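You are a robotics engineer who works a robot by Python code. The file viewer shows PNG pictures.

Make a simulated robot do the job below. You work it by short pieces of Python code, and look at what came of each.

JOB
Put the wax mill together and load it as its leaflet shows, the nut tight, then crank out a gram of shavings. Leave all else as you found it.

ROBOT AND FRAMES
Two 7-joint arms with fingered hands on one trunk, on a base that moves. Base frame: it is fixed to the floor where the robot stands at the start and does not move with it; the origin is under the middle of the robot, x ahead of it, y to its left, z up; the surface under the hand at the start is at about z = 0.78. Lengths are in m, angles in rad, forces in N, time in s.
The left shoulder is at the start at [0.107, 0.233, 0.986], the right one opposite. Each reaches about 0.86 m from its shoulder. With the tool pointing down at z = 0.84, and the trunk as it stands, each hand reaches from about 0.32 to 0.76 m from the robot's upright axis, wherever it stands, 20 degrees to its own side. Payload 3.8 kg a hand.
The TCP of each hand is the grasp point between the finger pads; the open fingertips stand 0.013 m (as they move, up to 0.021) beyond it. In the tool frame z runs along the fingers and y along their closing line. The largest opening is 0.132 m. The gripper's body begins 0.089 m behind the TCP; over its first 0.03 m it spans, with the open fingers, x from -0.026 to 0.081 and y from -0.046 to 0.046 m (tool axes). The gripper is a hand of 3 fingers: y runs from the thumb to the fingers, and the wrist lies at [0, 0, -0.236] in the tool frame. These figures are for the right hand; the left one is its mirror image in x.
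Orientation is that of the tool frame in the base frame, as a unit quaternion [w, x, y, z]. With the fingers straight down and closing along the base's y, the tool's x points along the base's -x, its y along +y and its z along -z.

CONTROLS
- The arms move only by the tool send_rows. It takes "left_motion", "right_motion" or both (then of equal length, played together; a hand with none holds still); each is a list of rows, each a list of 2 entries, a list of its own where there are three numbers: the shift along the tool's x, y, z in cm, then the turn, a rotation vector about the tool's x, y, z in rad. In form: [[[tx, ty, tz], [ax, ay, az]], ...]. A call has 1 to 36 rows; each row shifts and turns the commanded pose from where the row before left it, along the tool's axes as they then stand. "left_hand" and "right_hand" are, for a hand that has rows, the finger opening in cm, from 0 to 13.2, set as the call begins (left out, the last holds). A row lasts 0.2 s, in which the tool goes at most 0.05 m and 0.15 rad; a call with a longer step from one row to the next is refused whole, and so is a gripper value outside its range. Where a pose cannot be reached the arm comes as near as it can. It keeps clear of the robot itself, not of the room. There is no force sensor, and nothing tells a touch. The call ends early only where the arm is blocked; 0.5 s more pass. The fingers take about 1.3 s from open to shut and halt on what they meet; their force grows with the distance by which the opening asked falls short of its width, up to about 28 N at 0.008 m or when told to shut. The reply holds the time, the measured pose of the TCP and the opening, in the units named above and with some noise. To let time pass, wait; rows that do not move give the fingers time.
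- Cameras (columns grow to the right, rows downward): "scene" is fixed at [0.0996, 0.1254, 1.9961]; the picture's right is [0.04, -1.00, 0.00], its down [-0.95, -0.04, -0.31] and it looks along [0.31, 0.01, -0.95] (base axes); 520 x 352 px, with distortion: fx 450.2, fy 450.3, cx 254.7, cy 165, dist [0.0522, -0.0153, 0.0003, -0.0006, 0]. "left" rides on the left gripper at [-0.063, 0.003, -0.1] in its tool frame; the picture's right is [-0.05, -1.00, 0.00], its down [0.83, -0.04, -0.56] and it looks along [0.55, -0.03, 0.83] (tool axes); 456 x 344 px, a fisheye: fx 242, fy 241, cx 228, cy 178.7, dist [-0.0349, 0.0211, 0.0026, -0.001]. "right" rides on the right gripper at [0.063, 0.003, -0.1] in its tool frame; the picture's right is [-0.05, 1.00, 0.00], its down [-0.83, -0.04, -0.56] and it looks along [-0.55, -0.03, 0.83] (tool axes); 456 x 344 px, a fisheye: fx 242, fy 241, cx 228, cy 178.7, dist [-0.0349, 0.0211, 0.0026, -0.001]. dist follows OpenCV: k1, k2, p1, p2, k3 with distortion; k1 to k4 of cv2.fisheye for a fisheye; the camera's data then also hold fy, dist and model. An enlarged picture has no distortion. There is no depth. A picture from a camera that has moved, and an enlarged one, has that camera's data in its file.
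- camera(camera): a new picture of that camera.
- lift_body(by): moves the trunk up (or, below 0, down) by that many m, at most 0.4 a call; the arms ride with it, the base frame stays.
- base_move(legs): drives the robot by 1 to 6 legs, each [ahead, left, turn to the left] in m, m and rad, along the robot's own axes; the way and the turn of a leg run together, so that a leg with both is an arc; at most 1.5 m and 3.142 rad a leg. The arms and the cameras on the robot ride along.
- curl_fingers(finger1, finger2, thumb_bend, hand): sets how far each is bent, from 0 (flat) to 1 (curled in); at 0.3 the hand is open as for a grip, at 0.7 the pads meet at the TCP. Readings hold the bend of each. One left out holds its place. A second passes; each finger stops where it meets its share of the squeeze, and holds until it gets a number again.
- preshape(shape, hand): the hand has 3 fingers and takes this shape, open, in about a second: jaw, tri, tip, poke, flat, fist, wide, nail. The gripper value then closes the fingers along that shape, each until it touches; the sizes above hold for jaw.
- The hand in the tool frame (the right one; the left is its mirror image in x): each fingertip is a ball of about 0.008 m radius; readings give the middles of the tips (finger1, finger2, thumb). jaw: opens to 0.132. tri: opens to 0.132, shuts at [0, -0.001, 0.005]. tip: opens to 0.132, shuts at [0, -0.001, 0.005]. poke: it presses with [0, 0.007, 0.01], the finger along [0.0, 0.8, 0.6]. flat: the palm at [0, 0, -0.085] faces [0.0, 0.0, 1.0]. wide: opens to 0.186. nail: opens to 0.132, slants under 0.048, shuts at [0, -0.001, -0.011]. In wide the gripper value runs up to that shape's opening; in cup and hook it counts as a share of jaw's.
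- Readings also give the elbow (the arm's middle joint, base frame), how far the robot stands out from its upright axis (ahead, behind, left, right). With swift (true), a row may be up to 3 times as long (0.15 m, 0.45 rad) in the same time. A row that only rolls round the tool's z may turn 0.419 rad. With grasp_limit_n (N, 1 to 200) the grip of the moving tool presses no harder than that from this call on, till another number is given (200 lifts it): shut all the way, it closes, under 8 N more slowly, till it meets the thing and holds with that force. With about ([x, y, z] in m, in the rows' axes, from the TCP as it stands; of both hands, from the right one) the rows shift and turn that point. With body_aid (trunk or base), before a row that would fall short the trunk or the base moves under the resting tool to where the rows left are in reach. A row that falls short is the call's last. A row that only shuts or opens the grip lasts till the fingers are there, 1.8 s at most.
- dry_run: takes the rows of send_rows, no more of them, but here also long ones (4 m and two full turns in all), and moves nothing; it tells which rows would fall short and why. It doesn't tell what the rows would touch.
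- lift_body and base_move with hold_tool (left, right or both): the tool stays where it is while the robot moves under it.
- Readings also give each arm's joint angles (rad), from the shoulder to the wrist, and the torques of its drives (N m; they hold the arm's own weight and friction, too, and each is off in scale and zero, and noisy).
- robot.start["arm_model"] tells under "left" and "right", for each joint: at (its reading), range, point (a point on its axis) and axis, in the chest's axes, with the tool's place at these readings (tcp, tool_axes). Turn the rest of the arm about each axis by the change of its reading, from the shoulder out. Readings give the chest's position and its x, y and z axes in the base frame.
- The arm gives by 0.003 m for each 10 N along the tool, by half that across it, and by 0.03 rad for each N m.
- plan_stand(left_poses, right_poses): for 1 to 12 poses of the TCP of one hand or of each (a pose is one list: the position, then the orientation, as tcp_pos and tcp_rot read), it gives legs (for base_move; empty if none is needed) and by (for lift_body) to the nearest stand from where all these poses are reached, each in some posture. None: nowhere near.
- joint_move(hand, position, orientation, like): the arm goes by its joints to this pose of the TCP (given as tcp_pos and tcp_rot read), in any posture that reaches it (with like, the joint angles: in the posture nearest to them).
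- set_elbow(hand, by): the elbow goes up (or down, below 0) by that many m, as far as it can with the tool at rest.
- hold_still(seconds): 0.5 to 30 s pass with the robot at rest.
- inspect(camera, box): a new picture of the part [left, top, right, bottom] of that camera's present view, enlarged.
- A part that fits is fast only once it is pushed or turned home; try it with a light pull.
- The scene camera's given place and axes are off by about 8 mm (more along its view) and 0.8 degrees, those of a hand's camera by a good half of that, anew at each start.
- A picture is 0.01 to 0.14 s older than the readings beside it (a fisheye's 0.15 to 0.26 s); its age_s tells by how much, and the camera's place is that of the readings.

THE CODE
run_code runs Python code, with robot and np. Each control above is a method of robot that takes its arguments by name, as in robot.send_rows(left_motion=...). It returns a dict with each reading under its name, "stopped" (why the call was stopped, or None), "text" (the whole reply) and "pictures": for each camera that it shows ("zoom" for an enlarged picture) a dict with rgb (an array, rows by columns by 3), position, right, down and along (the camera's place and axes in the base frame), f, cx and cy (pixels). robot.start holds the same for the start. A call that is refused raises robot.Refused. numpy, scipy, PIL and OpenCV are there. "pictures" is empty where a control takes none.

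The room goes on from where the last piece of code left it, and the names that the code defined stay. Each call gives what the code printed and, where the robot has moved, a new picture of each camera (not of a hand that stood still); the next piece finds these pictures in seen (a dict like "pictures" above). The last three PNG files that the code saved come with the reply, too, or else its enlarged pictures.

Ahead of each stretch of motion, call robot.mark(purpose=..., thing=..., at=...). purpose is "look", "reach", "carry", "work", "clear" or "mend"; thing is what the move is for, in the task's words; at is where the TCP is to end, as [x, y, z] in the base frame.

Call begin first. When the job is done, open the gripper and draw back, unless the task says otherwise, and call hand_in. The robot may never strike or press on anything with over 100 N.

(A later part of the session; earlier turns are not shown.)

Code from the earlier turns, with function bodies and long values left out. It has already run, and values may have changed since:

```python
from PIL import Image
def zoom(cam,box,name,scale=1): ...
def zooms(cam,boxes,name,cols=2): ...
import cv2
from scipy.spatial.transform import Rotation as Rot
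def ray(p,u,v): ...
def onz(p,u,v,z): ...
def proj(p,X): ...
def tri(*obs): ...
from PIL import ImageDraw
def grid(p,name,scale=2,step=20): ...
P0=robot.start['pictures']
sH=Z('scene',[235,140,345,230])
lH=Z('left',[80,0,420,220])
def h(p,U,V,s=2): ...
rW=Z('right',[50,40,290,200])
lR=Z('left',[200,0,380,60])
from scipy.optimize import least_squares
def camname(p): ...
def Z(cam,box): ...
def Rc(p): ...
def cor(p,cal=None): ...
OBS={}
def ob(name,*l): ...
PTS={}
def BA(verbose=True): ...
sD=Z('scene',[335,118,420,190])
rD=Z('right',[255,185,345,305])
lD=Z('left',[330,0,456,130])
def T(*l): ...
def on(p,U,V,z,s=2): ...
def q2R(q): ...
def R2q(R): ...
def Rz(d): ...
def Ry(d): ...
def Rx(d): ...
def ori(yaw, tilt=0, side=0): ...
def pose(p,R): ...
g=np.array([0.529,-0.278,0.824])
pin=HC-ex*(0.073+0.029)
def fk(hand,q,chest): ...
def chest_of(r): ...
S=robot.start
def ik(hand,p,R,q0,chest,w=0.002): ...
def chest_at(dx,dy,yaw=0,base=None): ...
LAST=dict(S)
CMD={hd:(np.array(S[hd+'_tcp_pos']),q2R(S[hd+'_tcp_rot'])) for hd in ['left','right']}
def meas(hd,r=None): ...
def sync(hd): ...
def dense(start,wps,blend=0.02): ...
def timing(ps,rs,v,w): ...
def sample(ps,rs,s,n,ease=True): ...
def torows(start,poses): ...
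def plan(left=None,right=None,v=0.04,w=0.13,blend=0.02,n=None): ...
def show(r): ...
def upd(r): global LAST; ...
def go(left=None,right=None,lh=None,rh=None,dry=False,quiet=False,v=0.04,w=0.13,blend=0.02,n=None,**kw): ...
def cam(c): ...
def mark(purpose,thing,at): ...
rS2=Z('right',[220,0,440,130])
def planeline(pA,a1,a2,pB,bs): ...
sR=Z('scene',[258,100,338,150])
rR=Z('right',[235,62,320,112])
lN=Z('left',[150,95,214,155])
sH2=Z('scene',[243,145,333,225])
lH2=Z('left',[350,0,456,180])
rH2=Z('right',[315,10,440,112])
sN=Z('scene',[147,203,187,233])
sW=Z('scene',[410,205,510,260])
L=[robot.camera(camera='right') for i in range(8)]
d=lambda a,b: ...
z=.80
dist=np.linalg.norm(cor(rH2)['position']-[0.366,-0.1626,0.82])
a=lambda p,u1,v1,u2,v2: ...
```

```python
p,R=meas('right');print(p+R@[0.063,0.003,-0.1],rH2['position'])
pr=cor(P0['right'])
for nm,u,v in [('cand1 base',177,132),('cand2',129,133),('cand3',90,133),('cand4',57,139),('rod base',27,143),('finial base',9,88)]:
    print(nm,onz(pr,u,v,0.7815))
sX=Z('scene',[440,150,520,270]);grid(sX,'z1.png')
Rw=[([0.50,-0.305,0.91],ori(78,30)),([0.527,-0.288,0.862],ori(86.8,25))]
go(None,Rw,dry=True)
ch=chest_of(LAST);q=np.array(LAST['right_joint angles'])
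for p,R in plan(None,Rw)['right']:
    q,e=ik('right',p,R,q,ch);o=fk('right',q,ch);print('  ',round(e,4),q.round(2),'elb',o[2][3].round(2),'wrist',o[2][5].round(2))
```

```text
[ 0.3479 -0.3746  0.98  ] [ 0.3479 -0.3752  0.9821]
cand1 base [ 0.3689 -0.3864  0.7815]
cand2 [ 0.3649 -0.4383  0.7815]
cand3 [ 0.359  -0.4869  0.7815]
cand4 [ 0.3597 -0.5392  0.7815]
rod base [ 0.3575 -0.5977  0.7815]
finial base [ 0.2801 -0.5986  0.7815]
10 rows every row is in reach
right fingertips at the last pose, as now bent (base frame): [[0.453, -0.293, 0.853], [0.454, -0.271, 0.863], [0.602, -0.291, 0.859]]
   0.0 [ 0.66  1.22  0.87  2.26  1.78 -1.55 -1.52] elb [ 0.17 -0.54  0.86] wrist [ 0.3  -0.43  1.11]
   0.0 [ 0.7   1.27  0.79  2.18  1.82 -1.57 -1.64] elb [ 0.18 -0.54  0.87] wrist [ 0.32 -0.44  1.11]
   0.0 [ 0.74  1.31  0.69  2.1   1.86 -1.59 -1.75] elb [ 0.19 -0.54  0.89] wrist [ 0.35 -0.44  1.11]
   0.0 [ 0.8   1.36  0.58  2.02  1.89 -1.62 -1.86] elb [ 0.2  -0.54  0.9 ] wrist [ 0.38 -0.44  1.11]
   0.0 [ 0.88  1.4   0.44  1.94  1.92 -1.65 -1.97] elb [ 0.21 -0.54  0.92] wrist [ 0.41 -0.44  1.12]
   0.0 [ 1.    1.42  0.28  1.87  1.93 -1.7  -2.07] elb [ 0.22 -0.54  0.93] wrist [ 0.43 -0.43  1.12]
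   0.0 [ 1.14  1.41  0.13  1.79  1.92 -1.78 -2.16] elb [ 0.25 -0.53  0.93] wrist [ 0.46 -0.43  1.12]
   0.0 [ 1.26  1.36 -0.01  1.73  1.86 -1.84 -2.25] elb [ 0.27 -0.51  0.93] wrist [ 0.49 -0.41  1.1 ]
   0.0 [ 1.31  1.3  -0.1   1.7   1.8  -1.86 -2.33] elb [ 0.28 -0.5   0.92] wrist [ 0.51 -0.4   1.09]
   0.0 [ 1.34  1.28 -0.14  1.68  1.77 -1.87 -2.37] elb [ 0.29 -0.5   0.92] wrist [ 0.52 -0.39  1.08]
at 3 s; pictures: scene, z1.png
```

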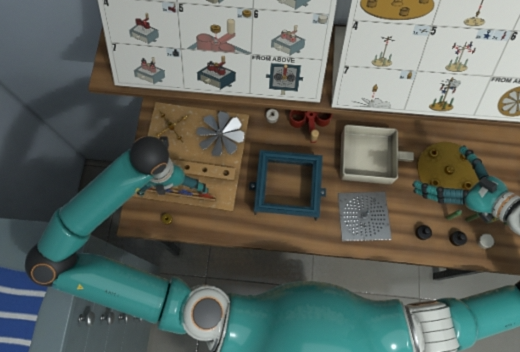

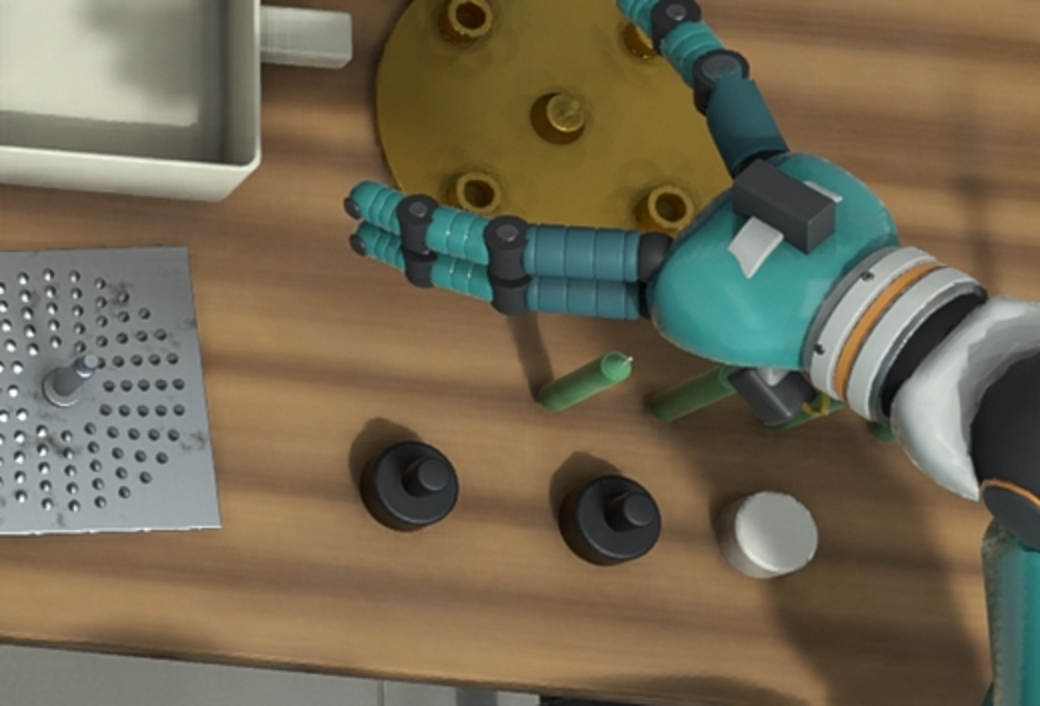

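```python
MOUNT=[]
def logmount(r,seenp):
    for hd in ['left','right']:
        if hd in seenp:
            p,R=meas(hd,r);c=seenp[hd];MOUNT.append((hd,R.T@(c['position']-p),R.T@Rc(c)))
logmount(S,P0);logmount(LAST,{'right':rH2,'left':lH2})
mark('reach','drawer',g)
r=upd(robot.lift_body(by=0.1,hold_tool='both'));show(r)
print(r['chest position'],r['chest axes'],r['stands out'],r['robot x, y, heading'])
```

```text
left pos [0.3799 0.3301 0.9596] err mm [-0.1  0.1 -0.4] rot err deg [0.   0.11 0.  ] grip 0.1316 q [ 2.01  1.86 -1.26  2.22 -1.2   1.61 -0.72] elb [0.16 0.53 1.17]
right pos [ 0.4403 -0.3019  0.9787] err mm [ 0.3 -1.9 -1.3] rot err deg [-0.2   0.05 -0.14] grip 0.1319 q [ 0.44  0.92  0.74  2.36  1.53 -1.48 -1.67] elb [ 0.11 -0.5   0.87]
t 4.9 stopped None
[0.0419, -0.0006, 1.0745] [[0.893, 0.0, -0.4501], [0.0, 1.0, 0.0], [0.4501, 0.0, 0.893]] [0.507, 0.28, 0.61, 0.576] [-0.0024, 0.0035, 0.001]
at 5 s; pictures: scene
```

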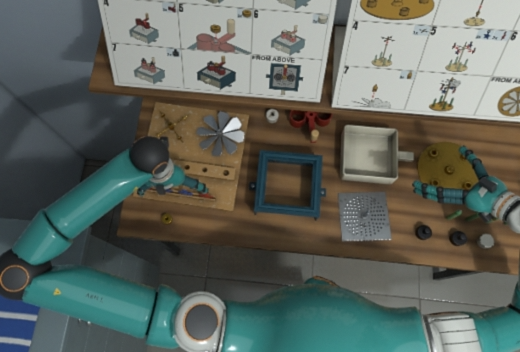

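```python
def sim(hd,wps,q=None,ch=None,start=None,every=1,**kw):
    ch=ch or chest_of(LAST);q=np.array(LAST[hd+'_joint angles']) if q is None else q
    old=CMD[hd]
    if start is not None: CMD[hd]=start
    PP=plan(**{hd:wps},**kw)[hd];CMD[hd]=old
    for i,(p,R) in enumerate(PP):
        q,e=ik(hd,p,R,q,ch);o=fk(hd,q,ch);w=o[2][5]
        sx=0.502+0.058*w[1];cl=np.hypot(max(sx-w[0],0),max(1.148-w[2],0))
        if i%every==0 or i==len(PP)-1: print('  ',p.round(3),round(e,3),q.round(2),'elb',o[2][3].round(2),'wr',w.round(2),'shelf',round(cl,3))
    return q
# drawer model
zt=0.837
fe=[on(sD,240,69,zt),on(sD,690,105,zt)];ne=[on(sD,220,558,zt),on(sD,690,595,zt)];le=[on(sD,201,100,zt),on(sD,187,520,zt)];re_=[on(sD,718,140,zt),on(sD,720,570,zt)]
print(fe,ne,le,re_)
print('hnd',T((sD,869,338),(rD,189,549),(lD,753,635)),T((sD,870,408),(rD,202,477),(lD,691,708)))
print('NR top',T((sD,713,585),(rD,533,291),(lD,487,856)),'NL',T((sD,193,548),(lD,178,818)))
print('sides',on(sD,730,325,.8265),on(sD,860,334,.8265),on(sD,730,400,.8265),on(sD,860,410,.8265))
print('lower',on(rD,200,418,.8125),on(rD,200,418,.8105),on(rD,410,419,.8125),'upper',on(rD,210,480,.8265),on(rD,425,480,.8265))
q=sim('right',Rw,every=2)
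```

```text
[array([ 0.6116, -0.1178,  0.837 ]), array([ 0.604 , -0.2452,  0.837 ])] [array([ 0.4653, -0.1072,  0.837 ]), array([ 0.4583, -0.2355,  0.837 ])] [array([ 0.6017, -0.1063,  0.837 ]), array([ 0.476 , -0.0985,  0.837 ])] [array([ 0.5935, -0.2524,  0.837 ]), array([ 0.4658, -0.2442,  0.837 ])]
hnd (array([ 0.5392, -0.2942,  0.8257]), [0.0003, 0.0004, 0.0004]) (array([ 0.5173, -0.2927,  0.826 ]), [0.0006, 0.0001, 0.0006])
NR top (array([ 0.461 , -0.2431,  0.8352]), [0.0012, 0.0008, 0.0011]) NL (array([ 0.4681, -0.1001,  0.8377]), [0.0005, 0.0005])
sides [ 0.5415 -0.2553  0.8265] [ 0.5399 -0.2916  0.8265] [ 0.5191 -0.2537  0.8265] [ 0.5171 -0.2899  0.8265]
lower [ 0.5172 -0.2911  0.8125] [ 0.5197 -0.2906  0.8105] [ 0.5199 -0.2498  0.8125] upper [ 0.5176 -0.2914  0.8265] [ 0.52   -0.2508  0.8265]
   [ 0.444 -0.3    0.975] 0.0 [ 0.45  0.94  0.71  2.32  1.56 -1.49 -1.71] elb [ 0.12 -0.5   0.88] wr [ 0.3  -0.43  1.11] shelf 0.183
   [ 0.461 -0.302  0.955] 0.0 [ 0.55  1.04  0.56  2.15  1.63 -1.57 -1.9 ] elb [ 0.15 -0.51  0.91] wr [ 0.35 -0.44  1.11] shelf 0.13
   [ 0.478 -0.303  0.935] 0.0 [ 0.7   1.11  0.37  1.99  1.66 -1.66 -2.09] elb [ 0.18 -0.52  0.93] wr [ 0.41 -0.44  1.12] shelf 0.078
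   [ 0.495 -0.305  0.916] 0.0 [ 0.88  1.14  0.16  1.82  1.66 -1.78 -2.27] elb [ 0.22 -0.51  0.95] wr [ 0.46 -0.43  1.12] shelf 0.037
   [ 0.52  -0.292  0.874] 0.0 [ 1.03  1.08 -0.05  1.68  1.56 -1.82 -2.46] elb [ 0.26 -0.48  0.95] wr [ 0.51 -0.4   1.09] shelf 0.062
   [ 0.527 -0.288  0.862] 0.0 [ 1.05  1.05 -0.1   1.65  1.52 -1.83 -2.5 ] elb [ 0.27 -0.48  0.95] wr [ 0.52 -0.39  1.08] shelf 0.072
at 5 s; pictures: none, as the robot has not moved
```

```python
Rg=ori(86.55,25);tipmid=np.array([0.5288,-0.2787,0.819]);g=tipmid-0.005*Rg[:,2]
Rw=[([0.485,-0.302,0.895],ori(68,42)),(g-0.04*Rg[:,2],Rg)]
sim('right',Rw)
mark('reach','drawer',g)
r=go(None,Rw,rh=6.0)
```

```text
[ 0.445 -0.3    0.971] 0.0 [ 0.45  0.93  0.71  2.32  1.55 -1.49 -1.73] elb [ 0.12 -0.5   0.88] wr [ 0.3  -0.43  1.1 ] shelf 0.183
   [ 0.454 -0.301  0.954] 0.0 [ 0.48  0.95  0.63  2.23  1.59 -1.52 -1.85] elb [ 0.13 -0.5   0.88] wr [ 0.33 -0.44  1.1 ] shelf 0.158
   [ 0.463 -0.301  0.936] 0.0 [ 0.53  0.98  0.55  2.13  1.62 -1.55 -1.97] elb [ 0.14 -0.51  0.89] wr [ 0.36 -0.45  1.09] shelf 0.134
   [ 0.472 -0.301  0.919] 0.0 [ 0.58  1.    0.46  2.04  1.64 -1.59 -2.08] elb [ 0.16 -0.51  0.9 ] wr [ 0.39 -0.45  1.08] shelf 0.112
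   [ 0.482 -0.302  0.902] 0.0 [ 0.65  1.02  0.37  1.94  1.64 -1.64 -2.19] elb [ 0.18 -0.5   0.9 ] wr [ 0.41 -0.45  1.07] shelf 0.096
   [ 0.492 -0.301  0.889] 0.0 [ 0.74  1.04  0.26  1.86  1.63 -1.69 -2.28] elb [ 0.2  -0.5   0.91] wr [ 0.44 -0.44  1.07] shelf 0.083
   [ 0.503 -0.3    0.88 ] 0.0 [ 0.83  1.06  0.16  1.78  1.6  -1.74 -2.36] elb [ 0.22 -0.5   0.92] wr [ 0.47 -0.43  1.07] shelf 0.074
   [ 0.515 -0.299  0.87 ] 0.0 [ 0.93  1.06  0.05  1.71  1.56 -1.79 -2.44] elb [ 0.24 -0.49  0.93] wr [ 0.49 -0.42  1.07] shelf 0.073
   [ 0.523 -0.298  0.863] 0.0 [ 1.    1.05 -0.03  1.66  1.53 -1.83 -2.5 ] elb [ 0.26 -0.48  0.94] wr [ 0.51 -0.4   1.07] shelf 0.073
   [ 0.528 -0.298  0.86 ] 0.0 [ 1.04  1.04 -0.07  1.63  1.51 -1.85 -2.53] elb [ 0.26 -0.48  0.94] wr [ 0.52 -0.4   1.07] shelf 0.074
left pos [0.3799 0.33   0.9595] err mm [-0.1  0.  -0.5] rot err deg [0. 0. 0.] grip 0.1316 q [ 2.01  1.86 -1.26  2.23 -1.2   1.61 -0.72] elb [0.16 0.54 1.18]
right pos [ 0.5274 -0.2968  0.8606] err mm [-0.3  0.9  0.8] rot err deg [-0.08 -0.1  -0.22] grip 0.0599 q [ 1.05  1.13 -0.16  1.63  1.58 -1.76 -2.53] elb [ 0.26 -0.49  0.96]
t 7.4 stopped None
at 7 s; pictures: scene, right
```

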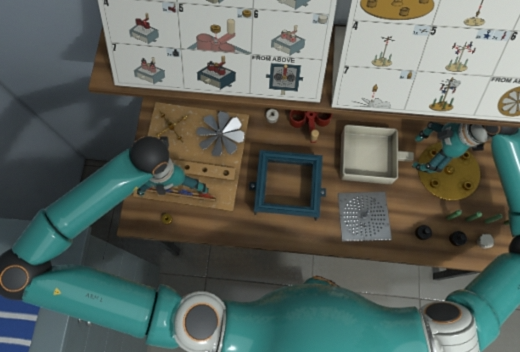

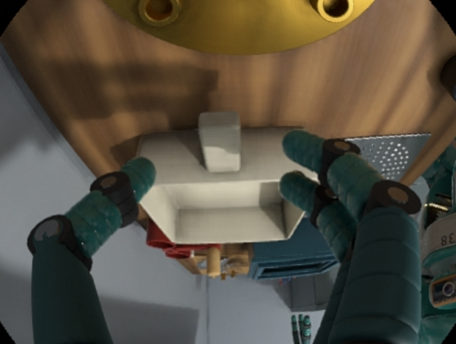

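```python
logmount(LAST,{'right':seen['right']})
rG=Z('right',[110,95,340,250]);grid(rG,'z1.png')
rG2=Z('right',[130,205,350,300]);grid(rG2,'z2.png')
def overlay(p,pts,name,lines=(),s=2,col=(255,0,0)):
    im=Image.fromarray(p['rgb'].astype(np.uint8)).resize((p['rgb'].shape[1]*s,p['rgb'].shape[0]*s),Image.BICUBIC);dr=ImageDraw.Draw(im);c=cor(p)
    if len(pts):
        for u,v in (proj(c,np.array(pts))+.5)*s-.5: dr.ellipse([u-3,v-3,u+3,v+3],outline=col)
    for l in lines:
        uv=(proj(c,np.array(l))+.5)*s-.5;dr.line([tuple(a) for a in uv],fill=(0,255,0),width=1)
    im.save(name);return im
p,R=meas('right')
tips=[p+R@t for t in np.array(LAST['right_fingertips'])]
print(LAST['right_fingertips'])
_=overlay(rG,[[0.5392,-0.2942,0.8257],[0.5173,-0.2927,0.826]]+tips,'z1.png')
```

```text
[[0.012, 0.0378, 0.005], [-0.0118, 0.0378, 0.0058], [-0.0001, -0.0396, 0.0046]]
at 7 s; pictures: z2.png, z1.png
```

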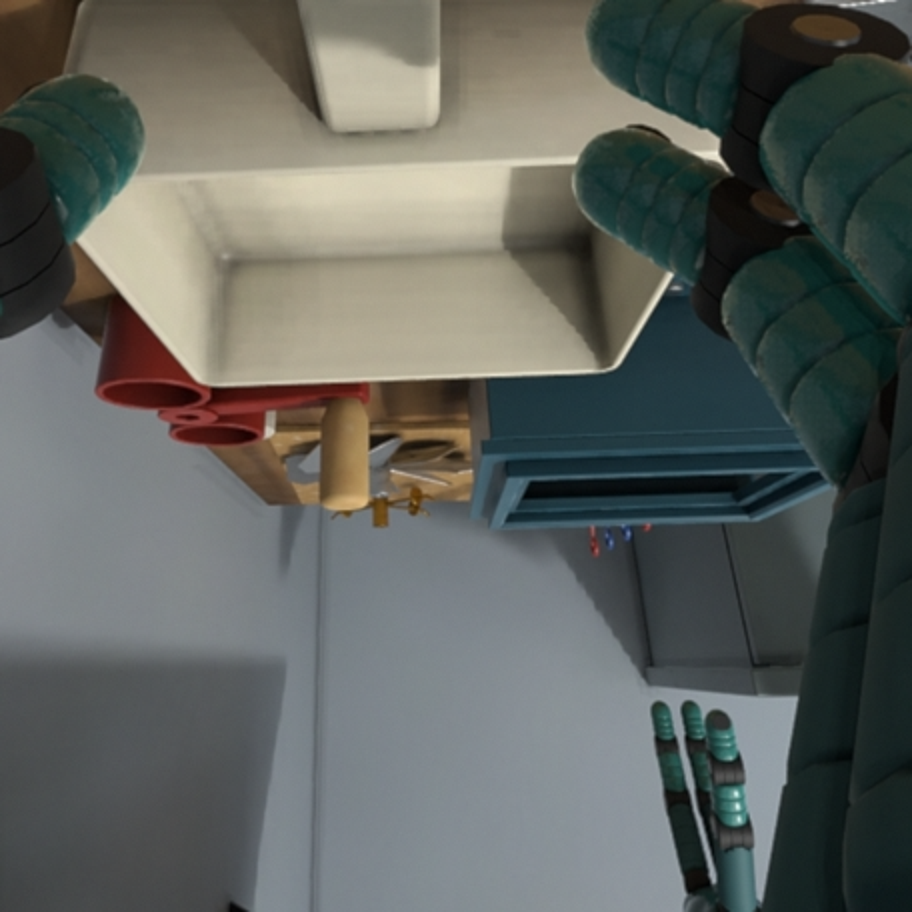

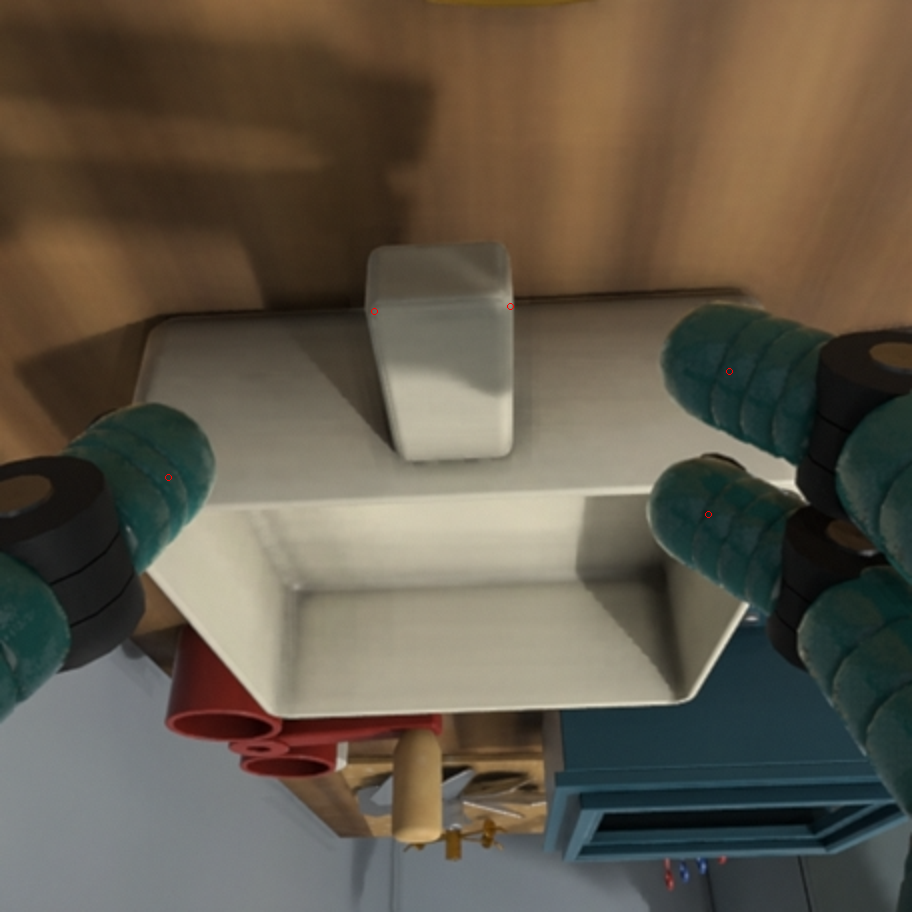

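```python
MR={'right':np.array([[-0.0526,0.9986,0],[-0.8299,-0.0437,-0.5562],[-0.5554,-0.0294,0.8311]]).T,
    'left':np.array([[-0.0526,-0.9986,0],[0.8299,-0.0437,-0.5562],[0.5554,-0.0294,0.8311]]).T}
for k in MR: U,_,Vt=np.linalg.svd(MR[k]);MR[k]=U@Vt
MP={'right':np.array([0.0626,0.0033,-0.1]),'left':np.array([-0.0626,0.0033,-0.1])}
def toolof(p):
    R=Rc(p)@MR[p['cam']].T;return p['position']-R@MP[p['cam']],R
for m in MOUNT: print(m[0],m[1],np.degrees(Rot.from_matrix(m[2]@MR[m[0]].T).as_rotvec()).round(2))
print(toolof(rG)[0],CMD['right'][0],np.degrees(Rot.from_matrix(toolof(rG)[1]@CMD['right'][1].T).as_rotvec()))
r=go(None,[(g,Rg)],v=0.02,quiet=True)
r=go(None,[(g,Rg)],rh=0)
print(r['right_fingertips'])
mark('carry','drawer',pin)
r=go(None,[(g+[0,0,0.03],Rg)],v=0.015)
```

```text
left [-0.0627  0.0027 -0.0997] [ 0.   -0.   -0.01]
right [ 0.0625  0.0035 -0.1012] [ 0.01 -0.   -0.01]
left [-0.0627  0.0038 -0.1003] [-0.1  -0.1  -0.09]
right [ 0.0614  0.0025 -0.1014] [-0.07  0.13  0.15]
right [ 0.0649  0.0027 -0.1023] [-0.06  0.    0.09]
[ 0.5279 -0.2999  0.8617] [ 0.5277 -0.2977  0.8598] [-0.0727 -0.0077 -0.2849]
left pos [0.3799 0.3301 0.9598] err mm [-0.1  0.1 -0.2] rot err deg [0. 0. 0.] grip 0.1316 q [ 2.01  1.86 -1.26  2.22 -1.2   1.61 -0.72] elb [0.16 0.54 1.18]
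right pos [ 0.5284 -0.2821  0.823 ] err mm [-0.3 -1.3 -0.5] rot err deg [-0.23  0.22 -0.16] grip 0.0204 q [ 1.02  1.08 -0.2   1.64  1.52 -1.7  -2.53] elb [ 0.26 -0.48  0.94]
t 10.7 stopped None
[[0.012, 0.0183, 0.0055], [-0.0117, 0.0185, 0.0049], [-0.0009, -0.0171, 0.003]]
left pos [0.38   0.3301 0.9597] err mm [ 0.   0.1 -0.3] rot err deg [0. 0. 0.] grip 0.1316 q [ 2.01  1.86 -1.26  2.22 -1.2   1.61 -0.72] elb [0.16 0.54 1.18]
right pos [ 0.5281 -0.2825  0.8547] err mm [-0.6 -1.7  1.2] rot err deg [-0.25  0.05 -0.11] grip 0.0199 q [ 1.06  1.1  -0.18  1.65  1.56 -1.74 -2.49] elb [ 0.26 -0.48  0.96]
t 11.8 stopped None
at 12 s; pictures: scene, right
```

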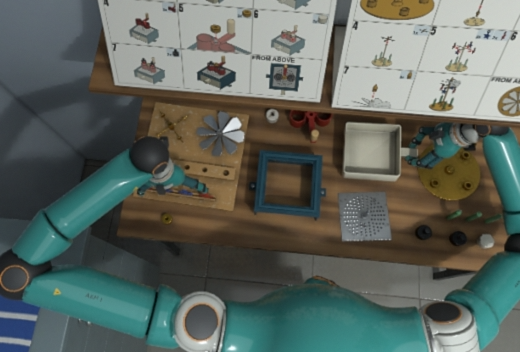

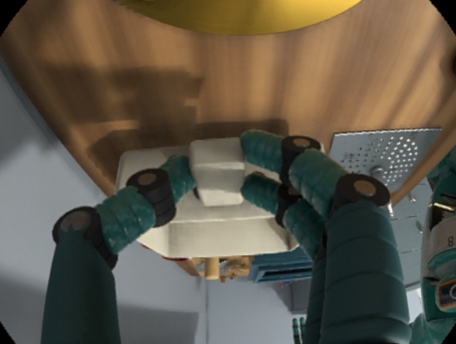

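```python
logmount(LAST,{'right':seen['right']});print(MOUNT[-1][1])
rG3=Z('right',[100,110,340,270]);grid(rG3,'z1.png')
sG3=Z('scene',[335,113,430,190]);grid(sG3,'z2.png')
print(LAST['right_fingertips'])
```

```text
[ 0.0616  0.0029 -0.1006]
[[0.012, 0.0183, 0.0055], [-0.0117, 0.0185, 0.0049], [-0.0009, -0.0171, 0.003]]
at 12 s; pictures: z1.png, z2.png
```

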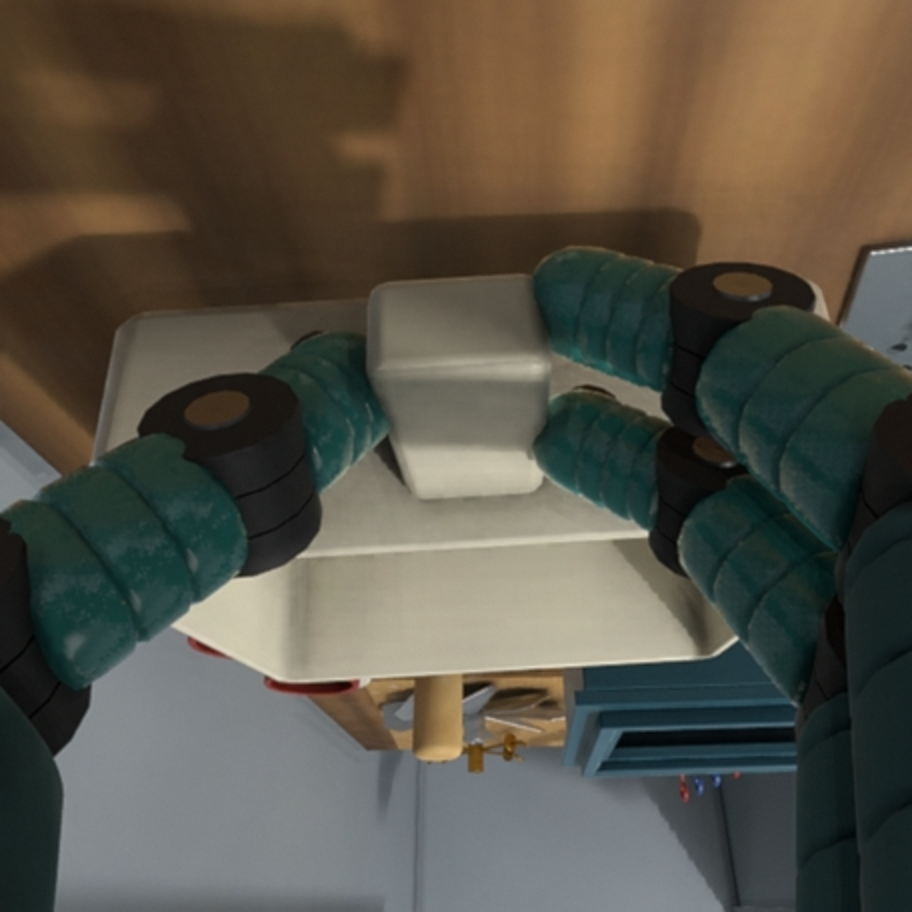

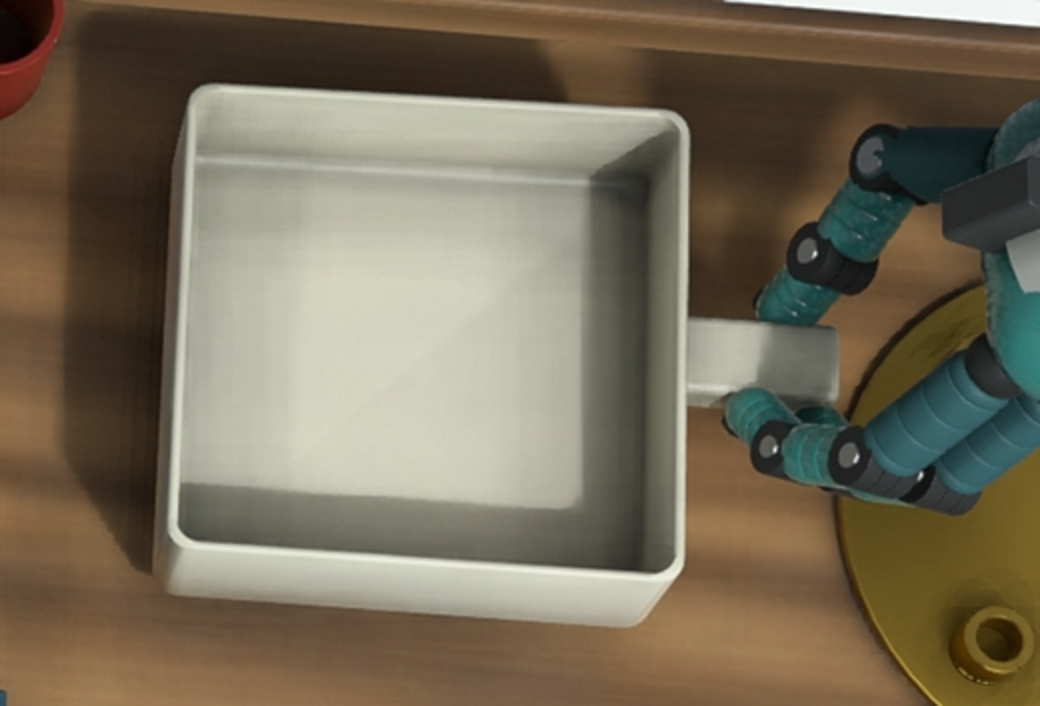

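```python
def fitpose(obs,p0,R0,prior=None):
    # obs: (picture,U,V,A,B) ray meets the model line A-B ; B None -> point
    rays=[(ray(cor(o[0]),*h(*o[:3])[1:]),np.array(o[3],float),None if o[4] is None else np.array(o[4],float)) for o in obs]
    def f(x):
        R=Rot.from_rotvec(x[3:]).as_matrix()@R0;p=p0+x[:3];r=[]
        for (o,d),A,B in rays:
            a=p+R@A
            if B is None:
                w=a-o;r+=list(w-d*(w@d))
            else:
                n=np.cross(d,R@(B-A));r.append((a-o)@n/np.linalg.norm(n))
        if prior is not None: r+=list(np.array(prior)*x)
        return np.array(r)*1000
    s=least_squares(f,np.zeros(6),x_scale=[.001]*3+[.01]*3)
    return p0+s.x[:3],Rot.from_rotvec(s.x[3:]).as_matrix()@R0,s.fun.round(1)
a=0.073;H=0.0555
E={'back':([a,-a,H],[a,a,H]),'front':([-a,-a,H],[-a,a,H]),'left':([-a,a,H],[a,a,H]),'right':([-a,-a,H],[a,-a,H]),'fbot':([-a,-a,0],[-a,a,0]),'lbot':([-a,a,0],[a,a,0]),'rbot':([-a,-a,0],[a,-a,0])}
obs=[(sG3,188,110,*E['back']),(sG3,168,510,*E['back']),(sG3,230,85,*E['right']),(sG3,660,110,*E['right']),(sG3,200,546,*E['left']),(sG3,650,582,*E['left']),(sG3,689,140,*E['front']),(sG3,685,550,*E['front']),
 (sG3,200,597,*E['lbot']),(sG3,620,626,*E['lbot']),
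 (rG3,320,546,*E['front']),(rG3,630,530,*E['front']),(rG3,310,682,*E['back']),(rG3,690,660,*E['back']),(rG3,160,311,*E['fbot']),(rG3,360,299,*E['fbot']),(rG3,200,642,*E['right']),(rG3,260,674,*E['right']),(rG3,730,645,*E['left'])]
pD,RDr,res=fitpose(obs,np.array([0.5347,-0.1758,0.8115]),Rz(86.55))
print(pD,Rot.from_matrix(RDr).as_euler('ZYX',degrees=True),res)
```

```text
[ 0.5373 -0.1798  0.8014] [85.7732  4.8343 -1.8592] [ 0.  -0.2  0.5  0.5 -0.4  0.8  0.7  0.9 -0.5 -0.9  1.6  0.6  1.1 -0.5 -1.6 -2.   0.4  0.  -0.1]
at 12 s; pictures: none, as the robot has not moved
```

```python
r=upd(robot.hold_still(seconds=1.0));print(r['right_fingertips'],r['right_bend'],r['right_grip_width'],r['right_joint torques'])
rG4=Z('right',[100,110,340,270]);grid(rG4,'z1.png')
def shift(pa,pb,U,V,w=30,s=2):
    A=cv2.cvtColor(pa['rgb'].astype(np.uint8),cv2.COLOR_RGB2GRAY).astype(np.float32);B=cv2.cvtColor(pb['rgb'].astype(np.uint8),cv2.COLOR_RGB2GRAY).astype(np.float32)
    u,v=int(U/s),int(V/s);t=A[v-w//2:v+w//2,u-w//2:u+w//2];m=cv2.matchTemplate(B[max(v-w,0):v+w,max(u-w,0):u+w],t,cv2.TM_CCOEFF_NORMED)
    j,i=np.unravel_index(m.argmax(),m.shape);return i-w//2,j-w//2,round(float(m.max()),2)
print(shift(rG3,rG4,290,675),shift(rG3,rG4,700,655),shift(rG3,rG4,130,320))
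```

```text
[[0.012, 0.0183, 0.0055], [-0.0117, 0.0185, 0.0049], [-0.0009, -0.0171, 0.003]] [0.64, 0.64, 0.64] 0.0199 [11.43, 8.66, 6.7, 1.78, 0.58, 0.41, -0.02]
(np.int64(-1), np.int64(0), 0.94) (np.int64(0), np.int64(1), 1.0) (np.int64(0), np.int64(0), 0.99)
at 13 s; pictures: scene, z1.png
```

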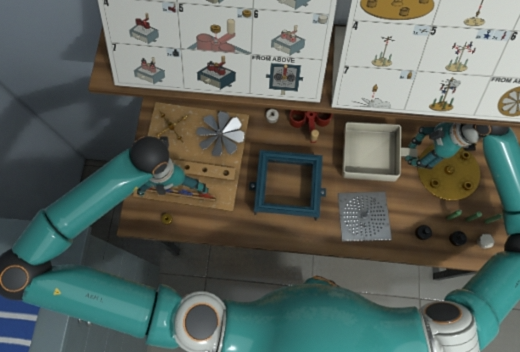

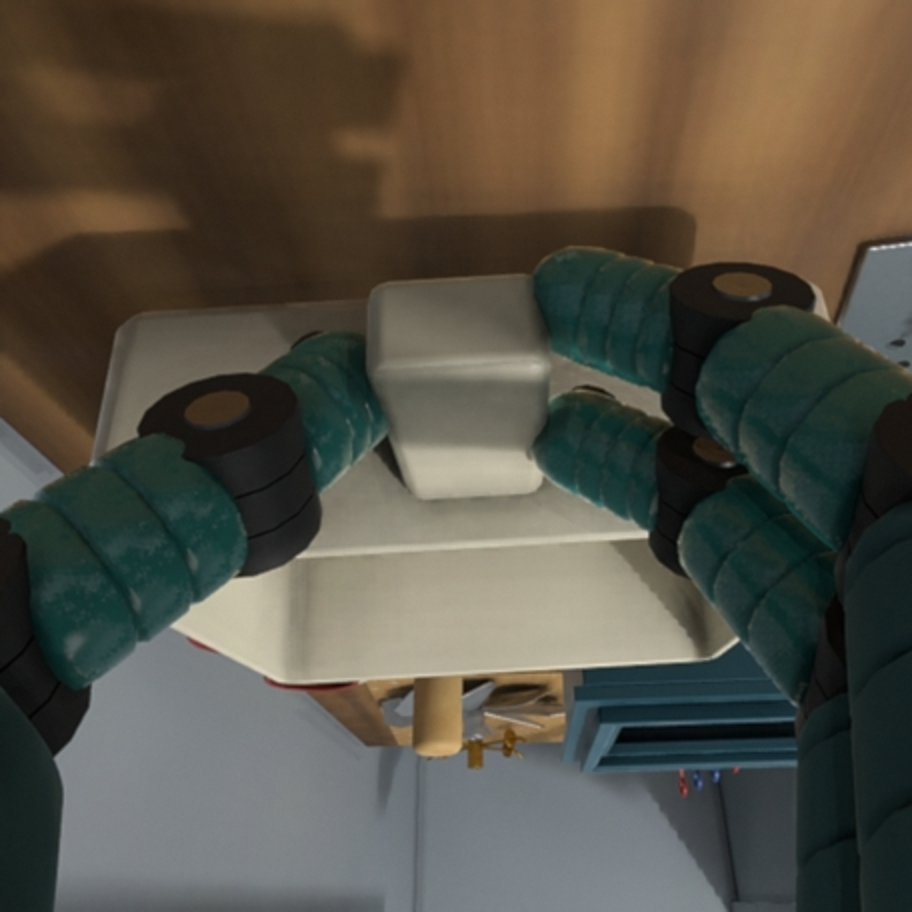

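```python
print('bin foot',onz(cor(lN)|{},0,0,0) if 0 else onz(cor(dict(seen.get('left',cam('left')),cam='left')),233,272,0.0))
pt,Rt=toolof(rG3)
REL=(Rt.T@(pD-pt),Rt.T@RDr)
def tool_for(p,R,REL):
    Rt=R@REL[1].T;return np.array(p)-Rt@REL[0],Rt
HC=(PTS['h_NL']+PTS['h_FR']+PTS['h_NR']+PTS['h_FL'])/4
hyaw=np.mean([np.degrees(np.arctan2(*(PTS[b]-PTS[a_])[[1,0]]))-o for a_,b,o in [('h_NR','h_FR',0),('h_NL','h_FL',0),('h_NR','h_NL',90),('h_FR','h_FL',90)]])
print(HC,hyaw,(PTS['h_screwL']+PTS['h_screwR'])/2)
ex=Rz(hyaw)[:,0];ey=Rz(hyaw)[:,1]
W1=[tool_for([0.533,-0.178,0.825],Rz(72),REL),tool_for([0.53,-0.175,0.85],Rz(45),REL),tool_for([0.50,-0.13,0.885],Rz(10),REL)]
q=sim('right',W1,v=0.025,w=0.11)
ch=chest_at(-0.2,0,0,chest_of(LAST))
st=(W1[-1][0]+[-0.2,0,0],W1[-1][1])
c0=HC-ex*0.172
W2=[tool_for([c0[0],c0[1]-0.02,0.88],Rz(hyaw),REL),tool_for([c0[0],c0[1],0.80],Rz(hyaw),REL),tool_for([c0[0],c0[1],0.783],Rz(hyaw),REL),tool_for([HC[0],HC[1],0.783],Rz(hyaw),REL)]
q=sim('right',W2,q=q,ch=ch,start=st,every=2)
go(None,W1,v=0.025,w=0.11,dry=True)
```

```text
bin foot [-1.1218  0.204   0.    ]
[0.4352 0.0489 0.8492] -3.6327999829436797 [0.4356 0.0489 0.7867]
   [ 0.523 -0.281  0.857] 0.0 [ 1.03  1.11 -0.15  1.69  1.58 -1.72 -2.43] elb [ 0.26 -0.49  0.96] wr [ 0.51 -0.38  1.07] shelf 0.079
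   [ 0.511 -0.28   0.864] 0.0 [ 0.96  1.13 -0.09  1.77  1.6  -1.69 -2.31] elb [ 0.24 -0.5   0.95] wr [ 0.49 -0.39  1.07] shelf 0.075
   [ 0.5   -0.278  0.87 ] 0.0 [ 0.88  1.15 -0.02  1.85  1.61 -1.65 -2.18] elb [ 0.23 -0.51  0.95] wr [ 0.47 -0.39  1.08] shelf 0.072
   [ 0.49  -0.273  0.876] 0.0 [ 0.83  1.16  0.03  1.95  1.59 -1.62 -2.03] elb [ 0.21 -0.51  0.95] wr [ 0.45 -0.38  1.08] shelf 0.073
   [ 0.479 -0.266  0.882] 0.0 [ 0.79  1.17  0.06  2.04  1.55 -1.6  -1.87] elb [ 0.2  -0.52  0.95] wr [ 0.43 -0.37  1.09] shelf 0.081
   [ 0.469 -0.26   0.888] 0.0 [ 0.76  1.18  0.09  2.13  1.52 -1.58 -1.7 ] elb [ 0.2  -0.52  0.95] wr [ 0.41 -0.36  1.09] shelf 0.093
   [ 0.459 -0.253  0.893] 0.0 [ 0.75  1.19  0.11  2.22  1.48 -1.58 -1.53] elb [ 0.19 -0.52  0.95] wr [ 0.39 -0.34  1.1 ] shelf 0.108
   [ 0.448 -0.24   0.899] 0.0 [ 0.77  1.19  0.09  2.31  1.43 -1.6  -1.34] elb [ 0.2  -0.52  0.95] wr [ 0.37 -0.32  1.1 ] shelf 0.125
   [ 0.438 -0.222  0.905] 0.0 [ 0.84  1.18  0.03  2.4   1.37 -1.64 -1.12] elb [ 0.21 -0.51  0.96] wr [ 0.35 -0.3   1.11] shelf 0.142
   [ 0.428 -0.205  0.911] 0.0 [ 0.94  1.16 -0.05  2.48  1.32 -1.71 -0.9 ] elb [ 0.23 -0.5   0.96] wr [ 0.33 -0.27  1.12] shelf 0.16
   [ 0.417 -0.187  0.917] 0.007 [ 1.05  0.92 -0.05  2.51  1.22 -2.01 -0.75] elb [ 0.28 -0.45  0.92] wr [ 0.32 -0.24  1.13] shelf 0.168
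   [ 0.407 -0.169  0.923] 0.018 [ 1.2   0.96 -0.22  2.51  1.25 -2.01 -0.51] elb [ 0.3  -0.44  0.95] wr [ 0.32 -0.21  1.14] shelf 0.17
   [ 0.399 -0.156  0.928] 0.024 [ 1.34  0.98 -0.37  2.51  1.27 -2.01 -0.32] elb [ 0.33 -0.43  0.98] wr [ 0.32 -0.18  1.14] shelf 0.175
   [ 0.395 -0.149  0.93 ] 0.026 [ 1.42  0.98 -0.45  2.51  1.29 -2.01 -0.21] elb [ 0.34 -0.43  0.99] wr [ 0.31 -0.17  1.15] shelf 0.18
   [ 0.191 -0.13   0.93 ] 0.025 [ 1.52  0.95 -0.58  2.51  1.28 -2.01 -0.08] elb [ 0.15 -0.41  1.01] wr [ 0.11 -0.15  1.15] shelf 0.388
   [ 0.176 -0.053  0.928] 0.001 [ 1.83  0.74 -0.95  2.51  1.25 -2.01  0.37] elb [ 0.2  -0.32  1.06] wr [ 0.06 -0.07  1.13] shelf 0.437
   [0.161 0.024 0.926] 0.0 [ 2.    0.48 -1.11  2.32  1.26 -2.01  0.61] elb [ 0.21 -0.22  1.09] wr [0.04 0.02 1.13] shelf 0.459
   [0.157 0.061 0.866] 0.0 [ 1.95  0.35 -1.28  2.21  1.09 -1.95  0.66] elb [ 0.21 -0.19  1.05] wr [0.04 0.06 1.07] shelf 0.471
   [0.205 0.063 0.828] 0.0 [ 1.9   0.42 -1.37  2.09  0.97 -1.8   0.52] elb [ 0.21 -0.21  1.04] wr [0.09 0.06 1.03] shelf 0.432
   [0.284 0.058 0.828] 0.0 [ 1.91  0.5  -1.36  1.91  0.96 -1.65  0.3 ] elb [ 0.21 -0.24  1.05] wr [0.17 0.06 1.03] shelf 0.357
   [0.329 0.055 0.828] 0.0 [ 1.91  0.52 -1.35  1.78  0.97 -1.57  0.17] elb [ 0.21 -0.24  1.05] wr [0.21 0.05 1.03] shelf 0.315
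14 rows right hand would fall short: row 11, 12, 13, 14 (row 11: joint 4, 6 at its end (1 is at the shoulder); short by 0.009 m and 0.035 rad; another posture of the arm reaches the last pose; with body_aid the robot looks for a place from which the rows are in reach)
right fingertips at the last pose, as now bent (base frame): [[0.384, -0.133, 0.921], [0.404, -0.13, 0.933], [0.399, -0.166, 0.928]]
at 13 s; pictures: scene
```

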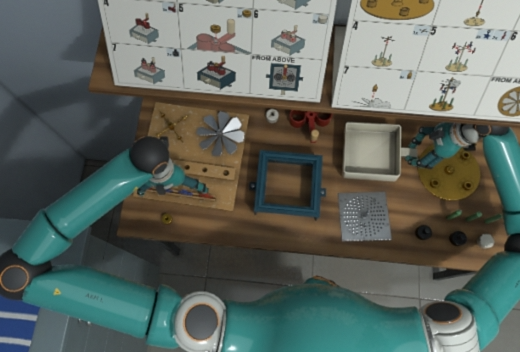

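```python
W1=[tool_for([0.533,-0.178,0.83],Rz(74),REL),tool_for([0.532,-0.172,0.873],Rz(50),REL)]
q=sim('right',W1,v=0.025,w=0.10,every=2)
ch=chest_at(-0.22,0,0,chest_of(LAST))
st=(W1[-1][0]+[-0.22,0,0],W1[-1][1])
W2=[tool_for([0.30,-0.04,0.875],Rz(18),REL),tool_for([c0[0],c0[1]-0.01,0.865],Rz(hyaw),REL),tool_for([c0[0],c0[1],0.80],Rz(hyaw),REL)]
q=sim('right',W2,q=q,ch=ch,start=st,every=2)
r=go(None,W1,v=0.025,w=0.10)
rG5=Z('right',[100,110,340,270]);print(shift(rG4,rG5,290,675),shift(rG4,rG5,700,655),shift(rG4,rG5,130,320),shift(rG4,rG5,440,490))
```

```text
[ 0.523 -0.281  0.858] 0.0 [ 1.03  1.11 -0.15  1.69  1.58 -1.73 -2.44] elb [ 0.26 -0.49  0.96] wr [ 0.51 -0.38  1.07] shelf 0.077
   [ 0.503 -0.279  0.877] 0.0 [ 0.91  1.15 -0.03  1.83  1.62 -1.67 -2.21] elb [ 0.23 -0.5   0.95] wr [ 0.48 -0.39  1.08] shelf 0.065
   [ 0.484 -0.267  0.897] 0.0 [ 0.85  1.19  0.05  2.    1.6  -1.63 -1.91] elb [ 0.21 -0.51  0.96] wr [ 0.44 -0.37  1.1 ] shelf 0.064
   [ 0.467 -0.256  0.914] 0.0 [ 0.82  1.22  0.1   2.14  1.56 -1.61 -1.64] elb [ 0.21 -0.52  0.97] wr [ 0.4  -0.35  1.12] shelf 0.084
   [ 0.464 -0.254  0.918] 0.0 [ 0.82  1.22  0.1   2.17  1.56 -1.61 -1.57] elb [ 0.21 -0.52  0.97] wr [ 0.39 -0.35  1.12] shelf 0.09
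   [ 0.239 -0.235  0.919] 0.0 [ 0.87  1.21  0.05  2.24  1.51 -1.61 -1.43] elb [-0.   -0.52  0.97] wr [ 0.16 -0.32  1.12] shelf 0.319
   [ 0.22  -0.158  0.919] 0.0 [ 1.14  1.06 -0.23  2.43  1.29 -1.76 -0.86] elb [ 0.06 -0.47  0.96] wr [ 0.13 -0.23  1.12] shelf 0.363
   [ 0.2   -0.081  0.92 ] 0.0 [ 1.43  0.79 -0.56  2.48  1.1  -2.01 -0.32] elb [ 0.14 -0.37  0.96] wr [ 0.09 -0.13  1.13] shelf 0.402
   [ 0.177 -0.006  0.915] 0.0 [ 1.78  0.61 -0.97  2.37  1.1  -2.01  0.23] elb [ 0.18 -0.28  1.03] wr [ 0.06 -0.03  1.12] shelf 0.439
   [0.157 0.059 0.89 ] 0.0 [ 1.92  0.38 -1.17  2.18  1.09 -2.01  0.55] elb [ 0.19 -0.2   1.05] wr [0.04 0.06 1.1 ] shelf 0.468
   [0.157 0.066 0.845] 0.0 [ 1.86  0.35 -1.28  2.15  0.98 -1.95  0.56] elb [ 0.19 -0.19  1.02] wr [0.04 0.07 1.05] shelf 0.476
left pos [0.38   0.3301 0.9597] err mm [ 0.   0.1 -0.3] rot err deg [0. 0. 0.] grip 0.1316 q [ 2.01  1.86 -1.26  2.22 -1.2   1.61 -0.72] elb [0.16 0.54 1.17]
right pos [ 0.4645 -0.2564  0.9182] err mm [ 0.8 -2.4 -0.2] rot err deg [-0.16 -0.2  -0.22] grip 0.0199 q [ 0.82  1.27  0.09  2.17  1.57 -1.57 -1.57] elb [ 0.2  -0.52  0.98]
t 15.1 stopped None
(np.int64(-1), np.int64(-5), 0.81) (np.int64(-1), np.int64(-5), 0.75) (np.int64(6), np.int64(-8), 0.65) (np.int64(-15), np.int64(-15), -0.08)
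at 15 s; pictures: scene, right, 088_zoom.png
```

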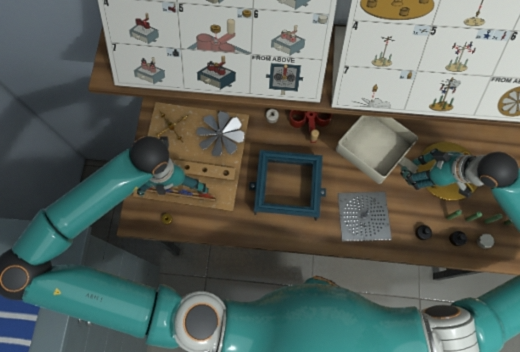

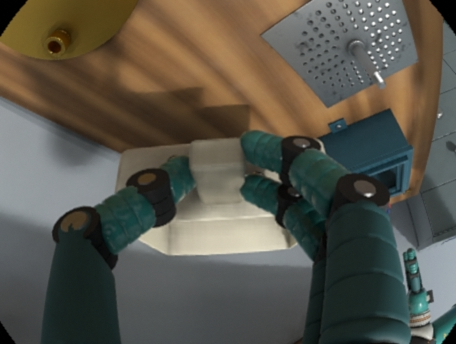

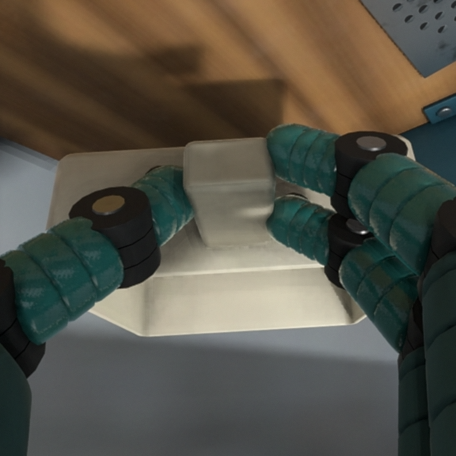

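```python
rC=Z('right',[255,0,430,215]);grid(rC,'z1.png')
b0=np.array(LAST['robot x, y, heading'])
r=upd(robot.base_move(legs=[[-0.22,0,0]]));print(r['robot x, y, heading'],r['chest position'],r['chest axes']);sync('left');sync('right');show(r)
rG6=Z('right',[100,110,340,270]);grid(rG6,'z2.png');print(shift(rG5,rG6,290,665),shift(rG5,rG6,700,645))
```

```text
[-0.2193, 0.0001, -0.005] [-0.1814, 0.0005, 1.0749] [[0.8943, 0.0, -0.4474], [0.0, 1.0, 0.0], [0.4474, 0.0, 0.8943]]
left pos [0.1573 0.331  0.9603] err mm [0. 0. 0.] rot err deg [0. 0. 0.] grip 0.1316 q [ 2.01  1.86 -1.26  2.23 -1.2   1.61 -0.72] elb [-0.06  0.54  1.18]
right pos [ 0.2409 -0.2553  0.9206] err mm [0. 0. 0.] rot err deg [0. 0. 0.] grip 0.0199 q [ 0.81  1.27  0.09  2.17  1.57 -1.57 -1.57] elb [-0.02 -0.53  0.98]
t 16.6 stopped None
(np.int64(0), np.int64(-1), 0.96) (np.int64(0), np.int64(-1), 0.89)
at 17 s; pictures: scene, right, left, z1.png, z2.png
```

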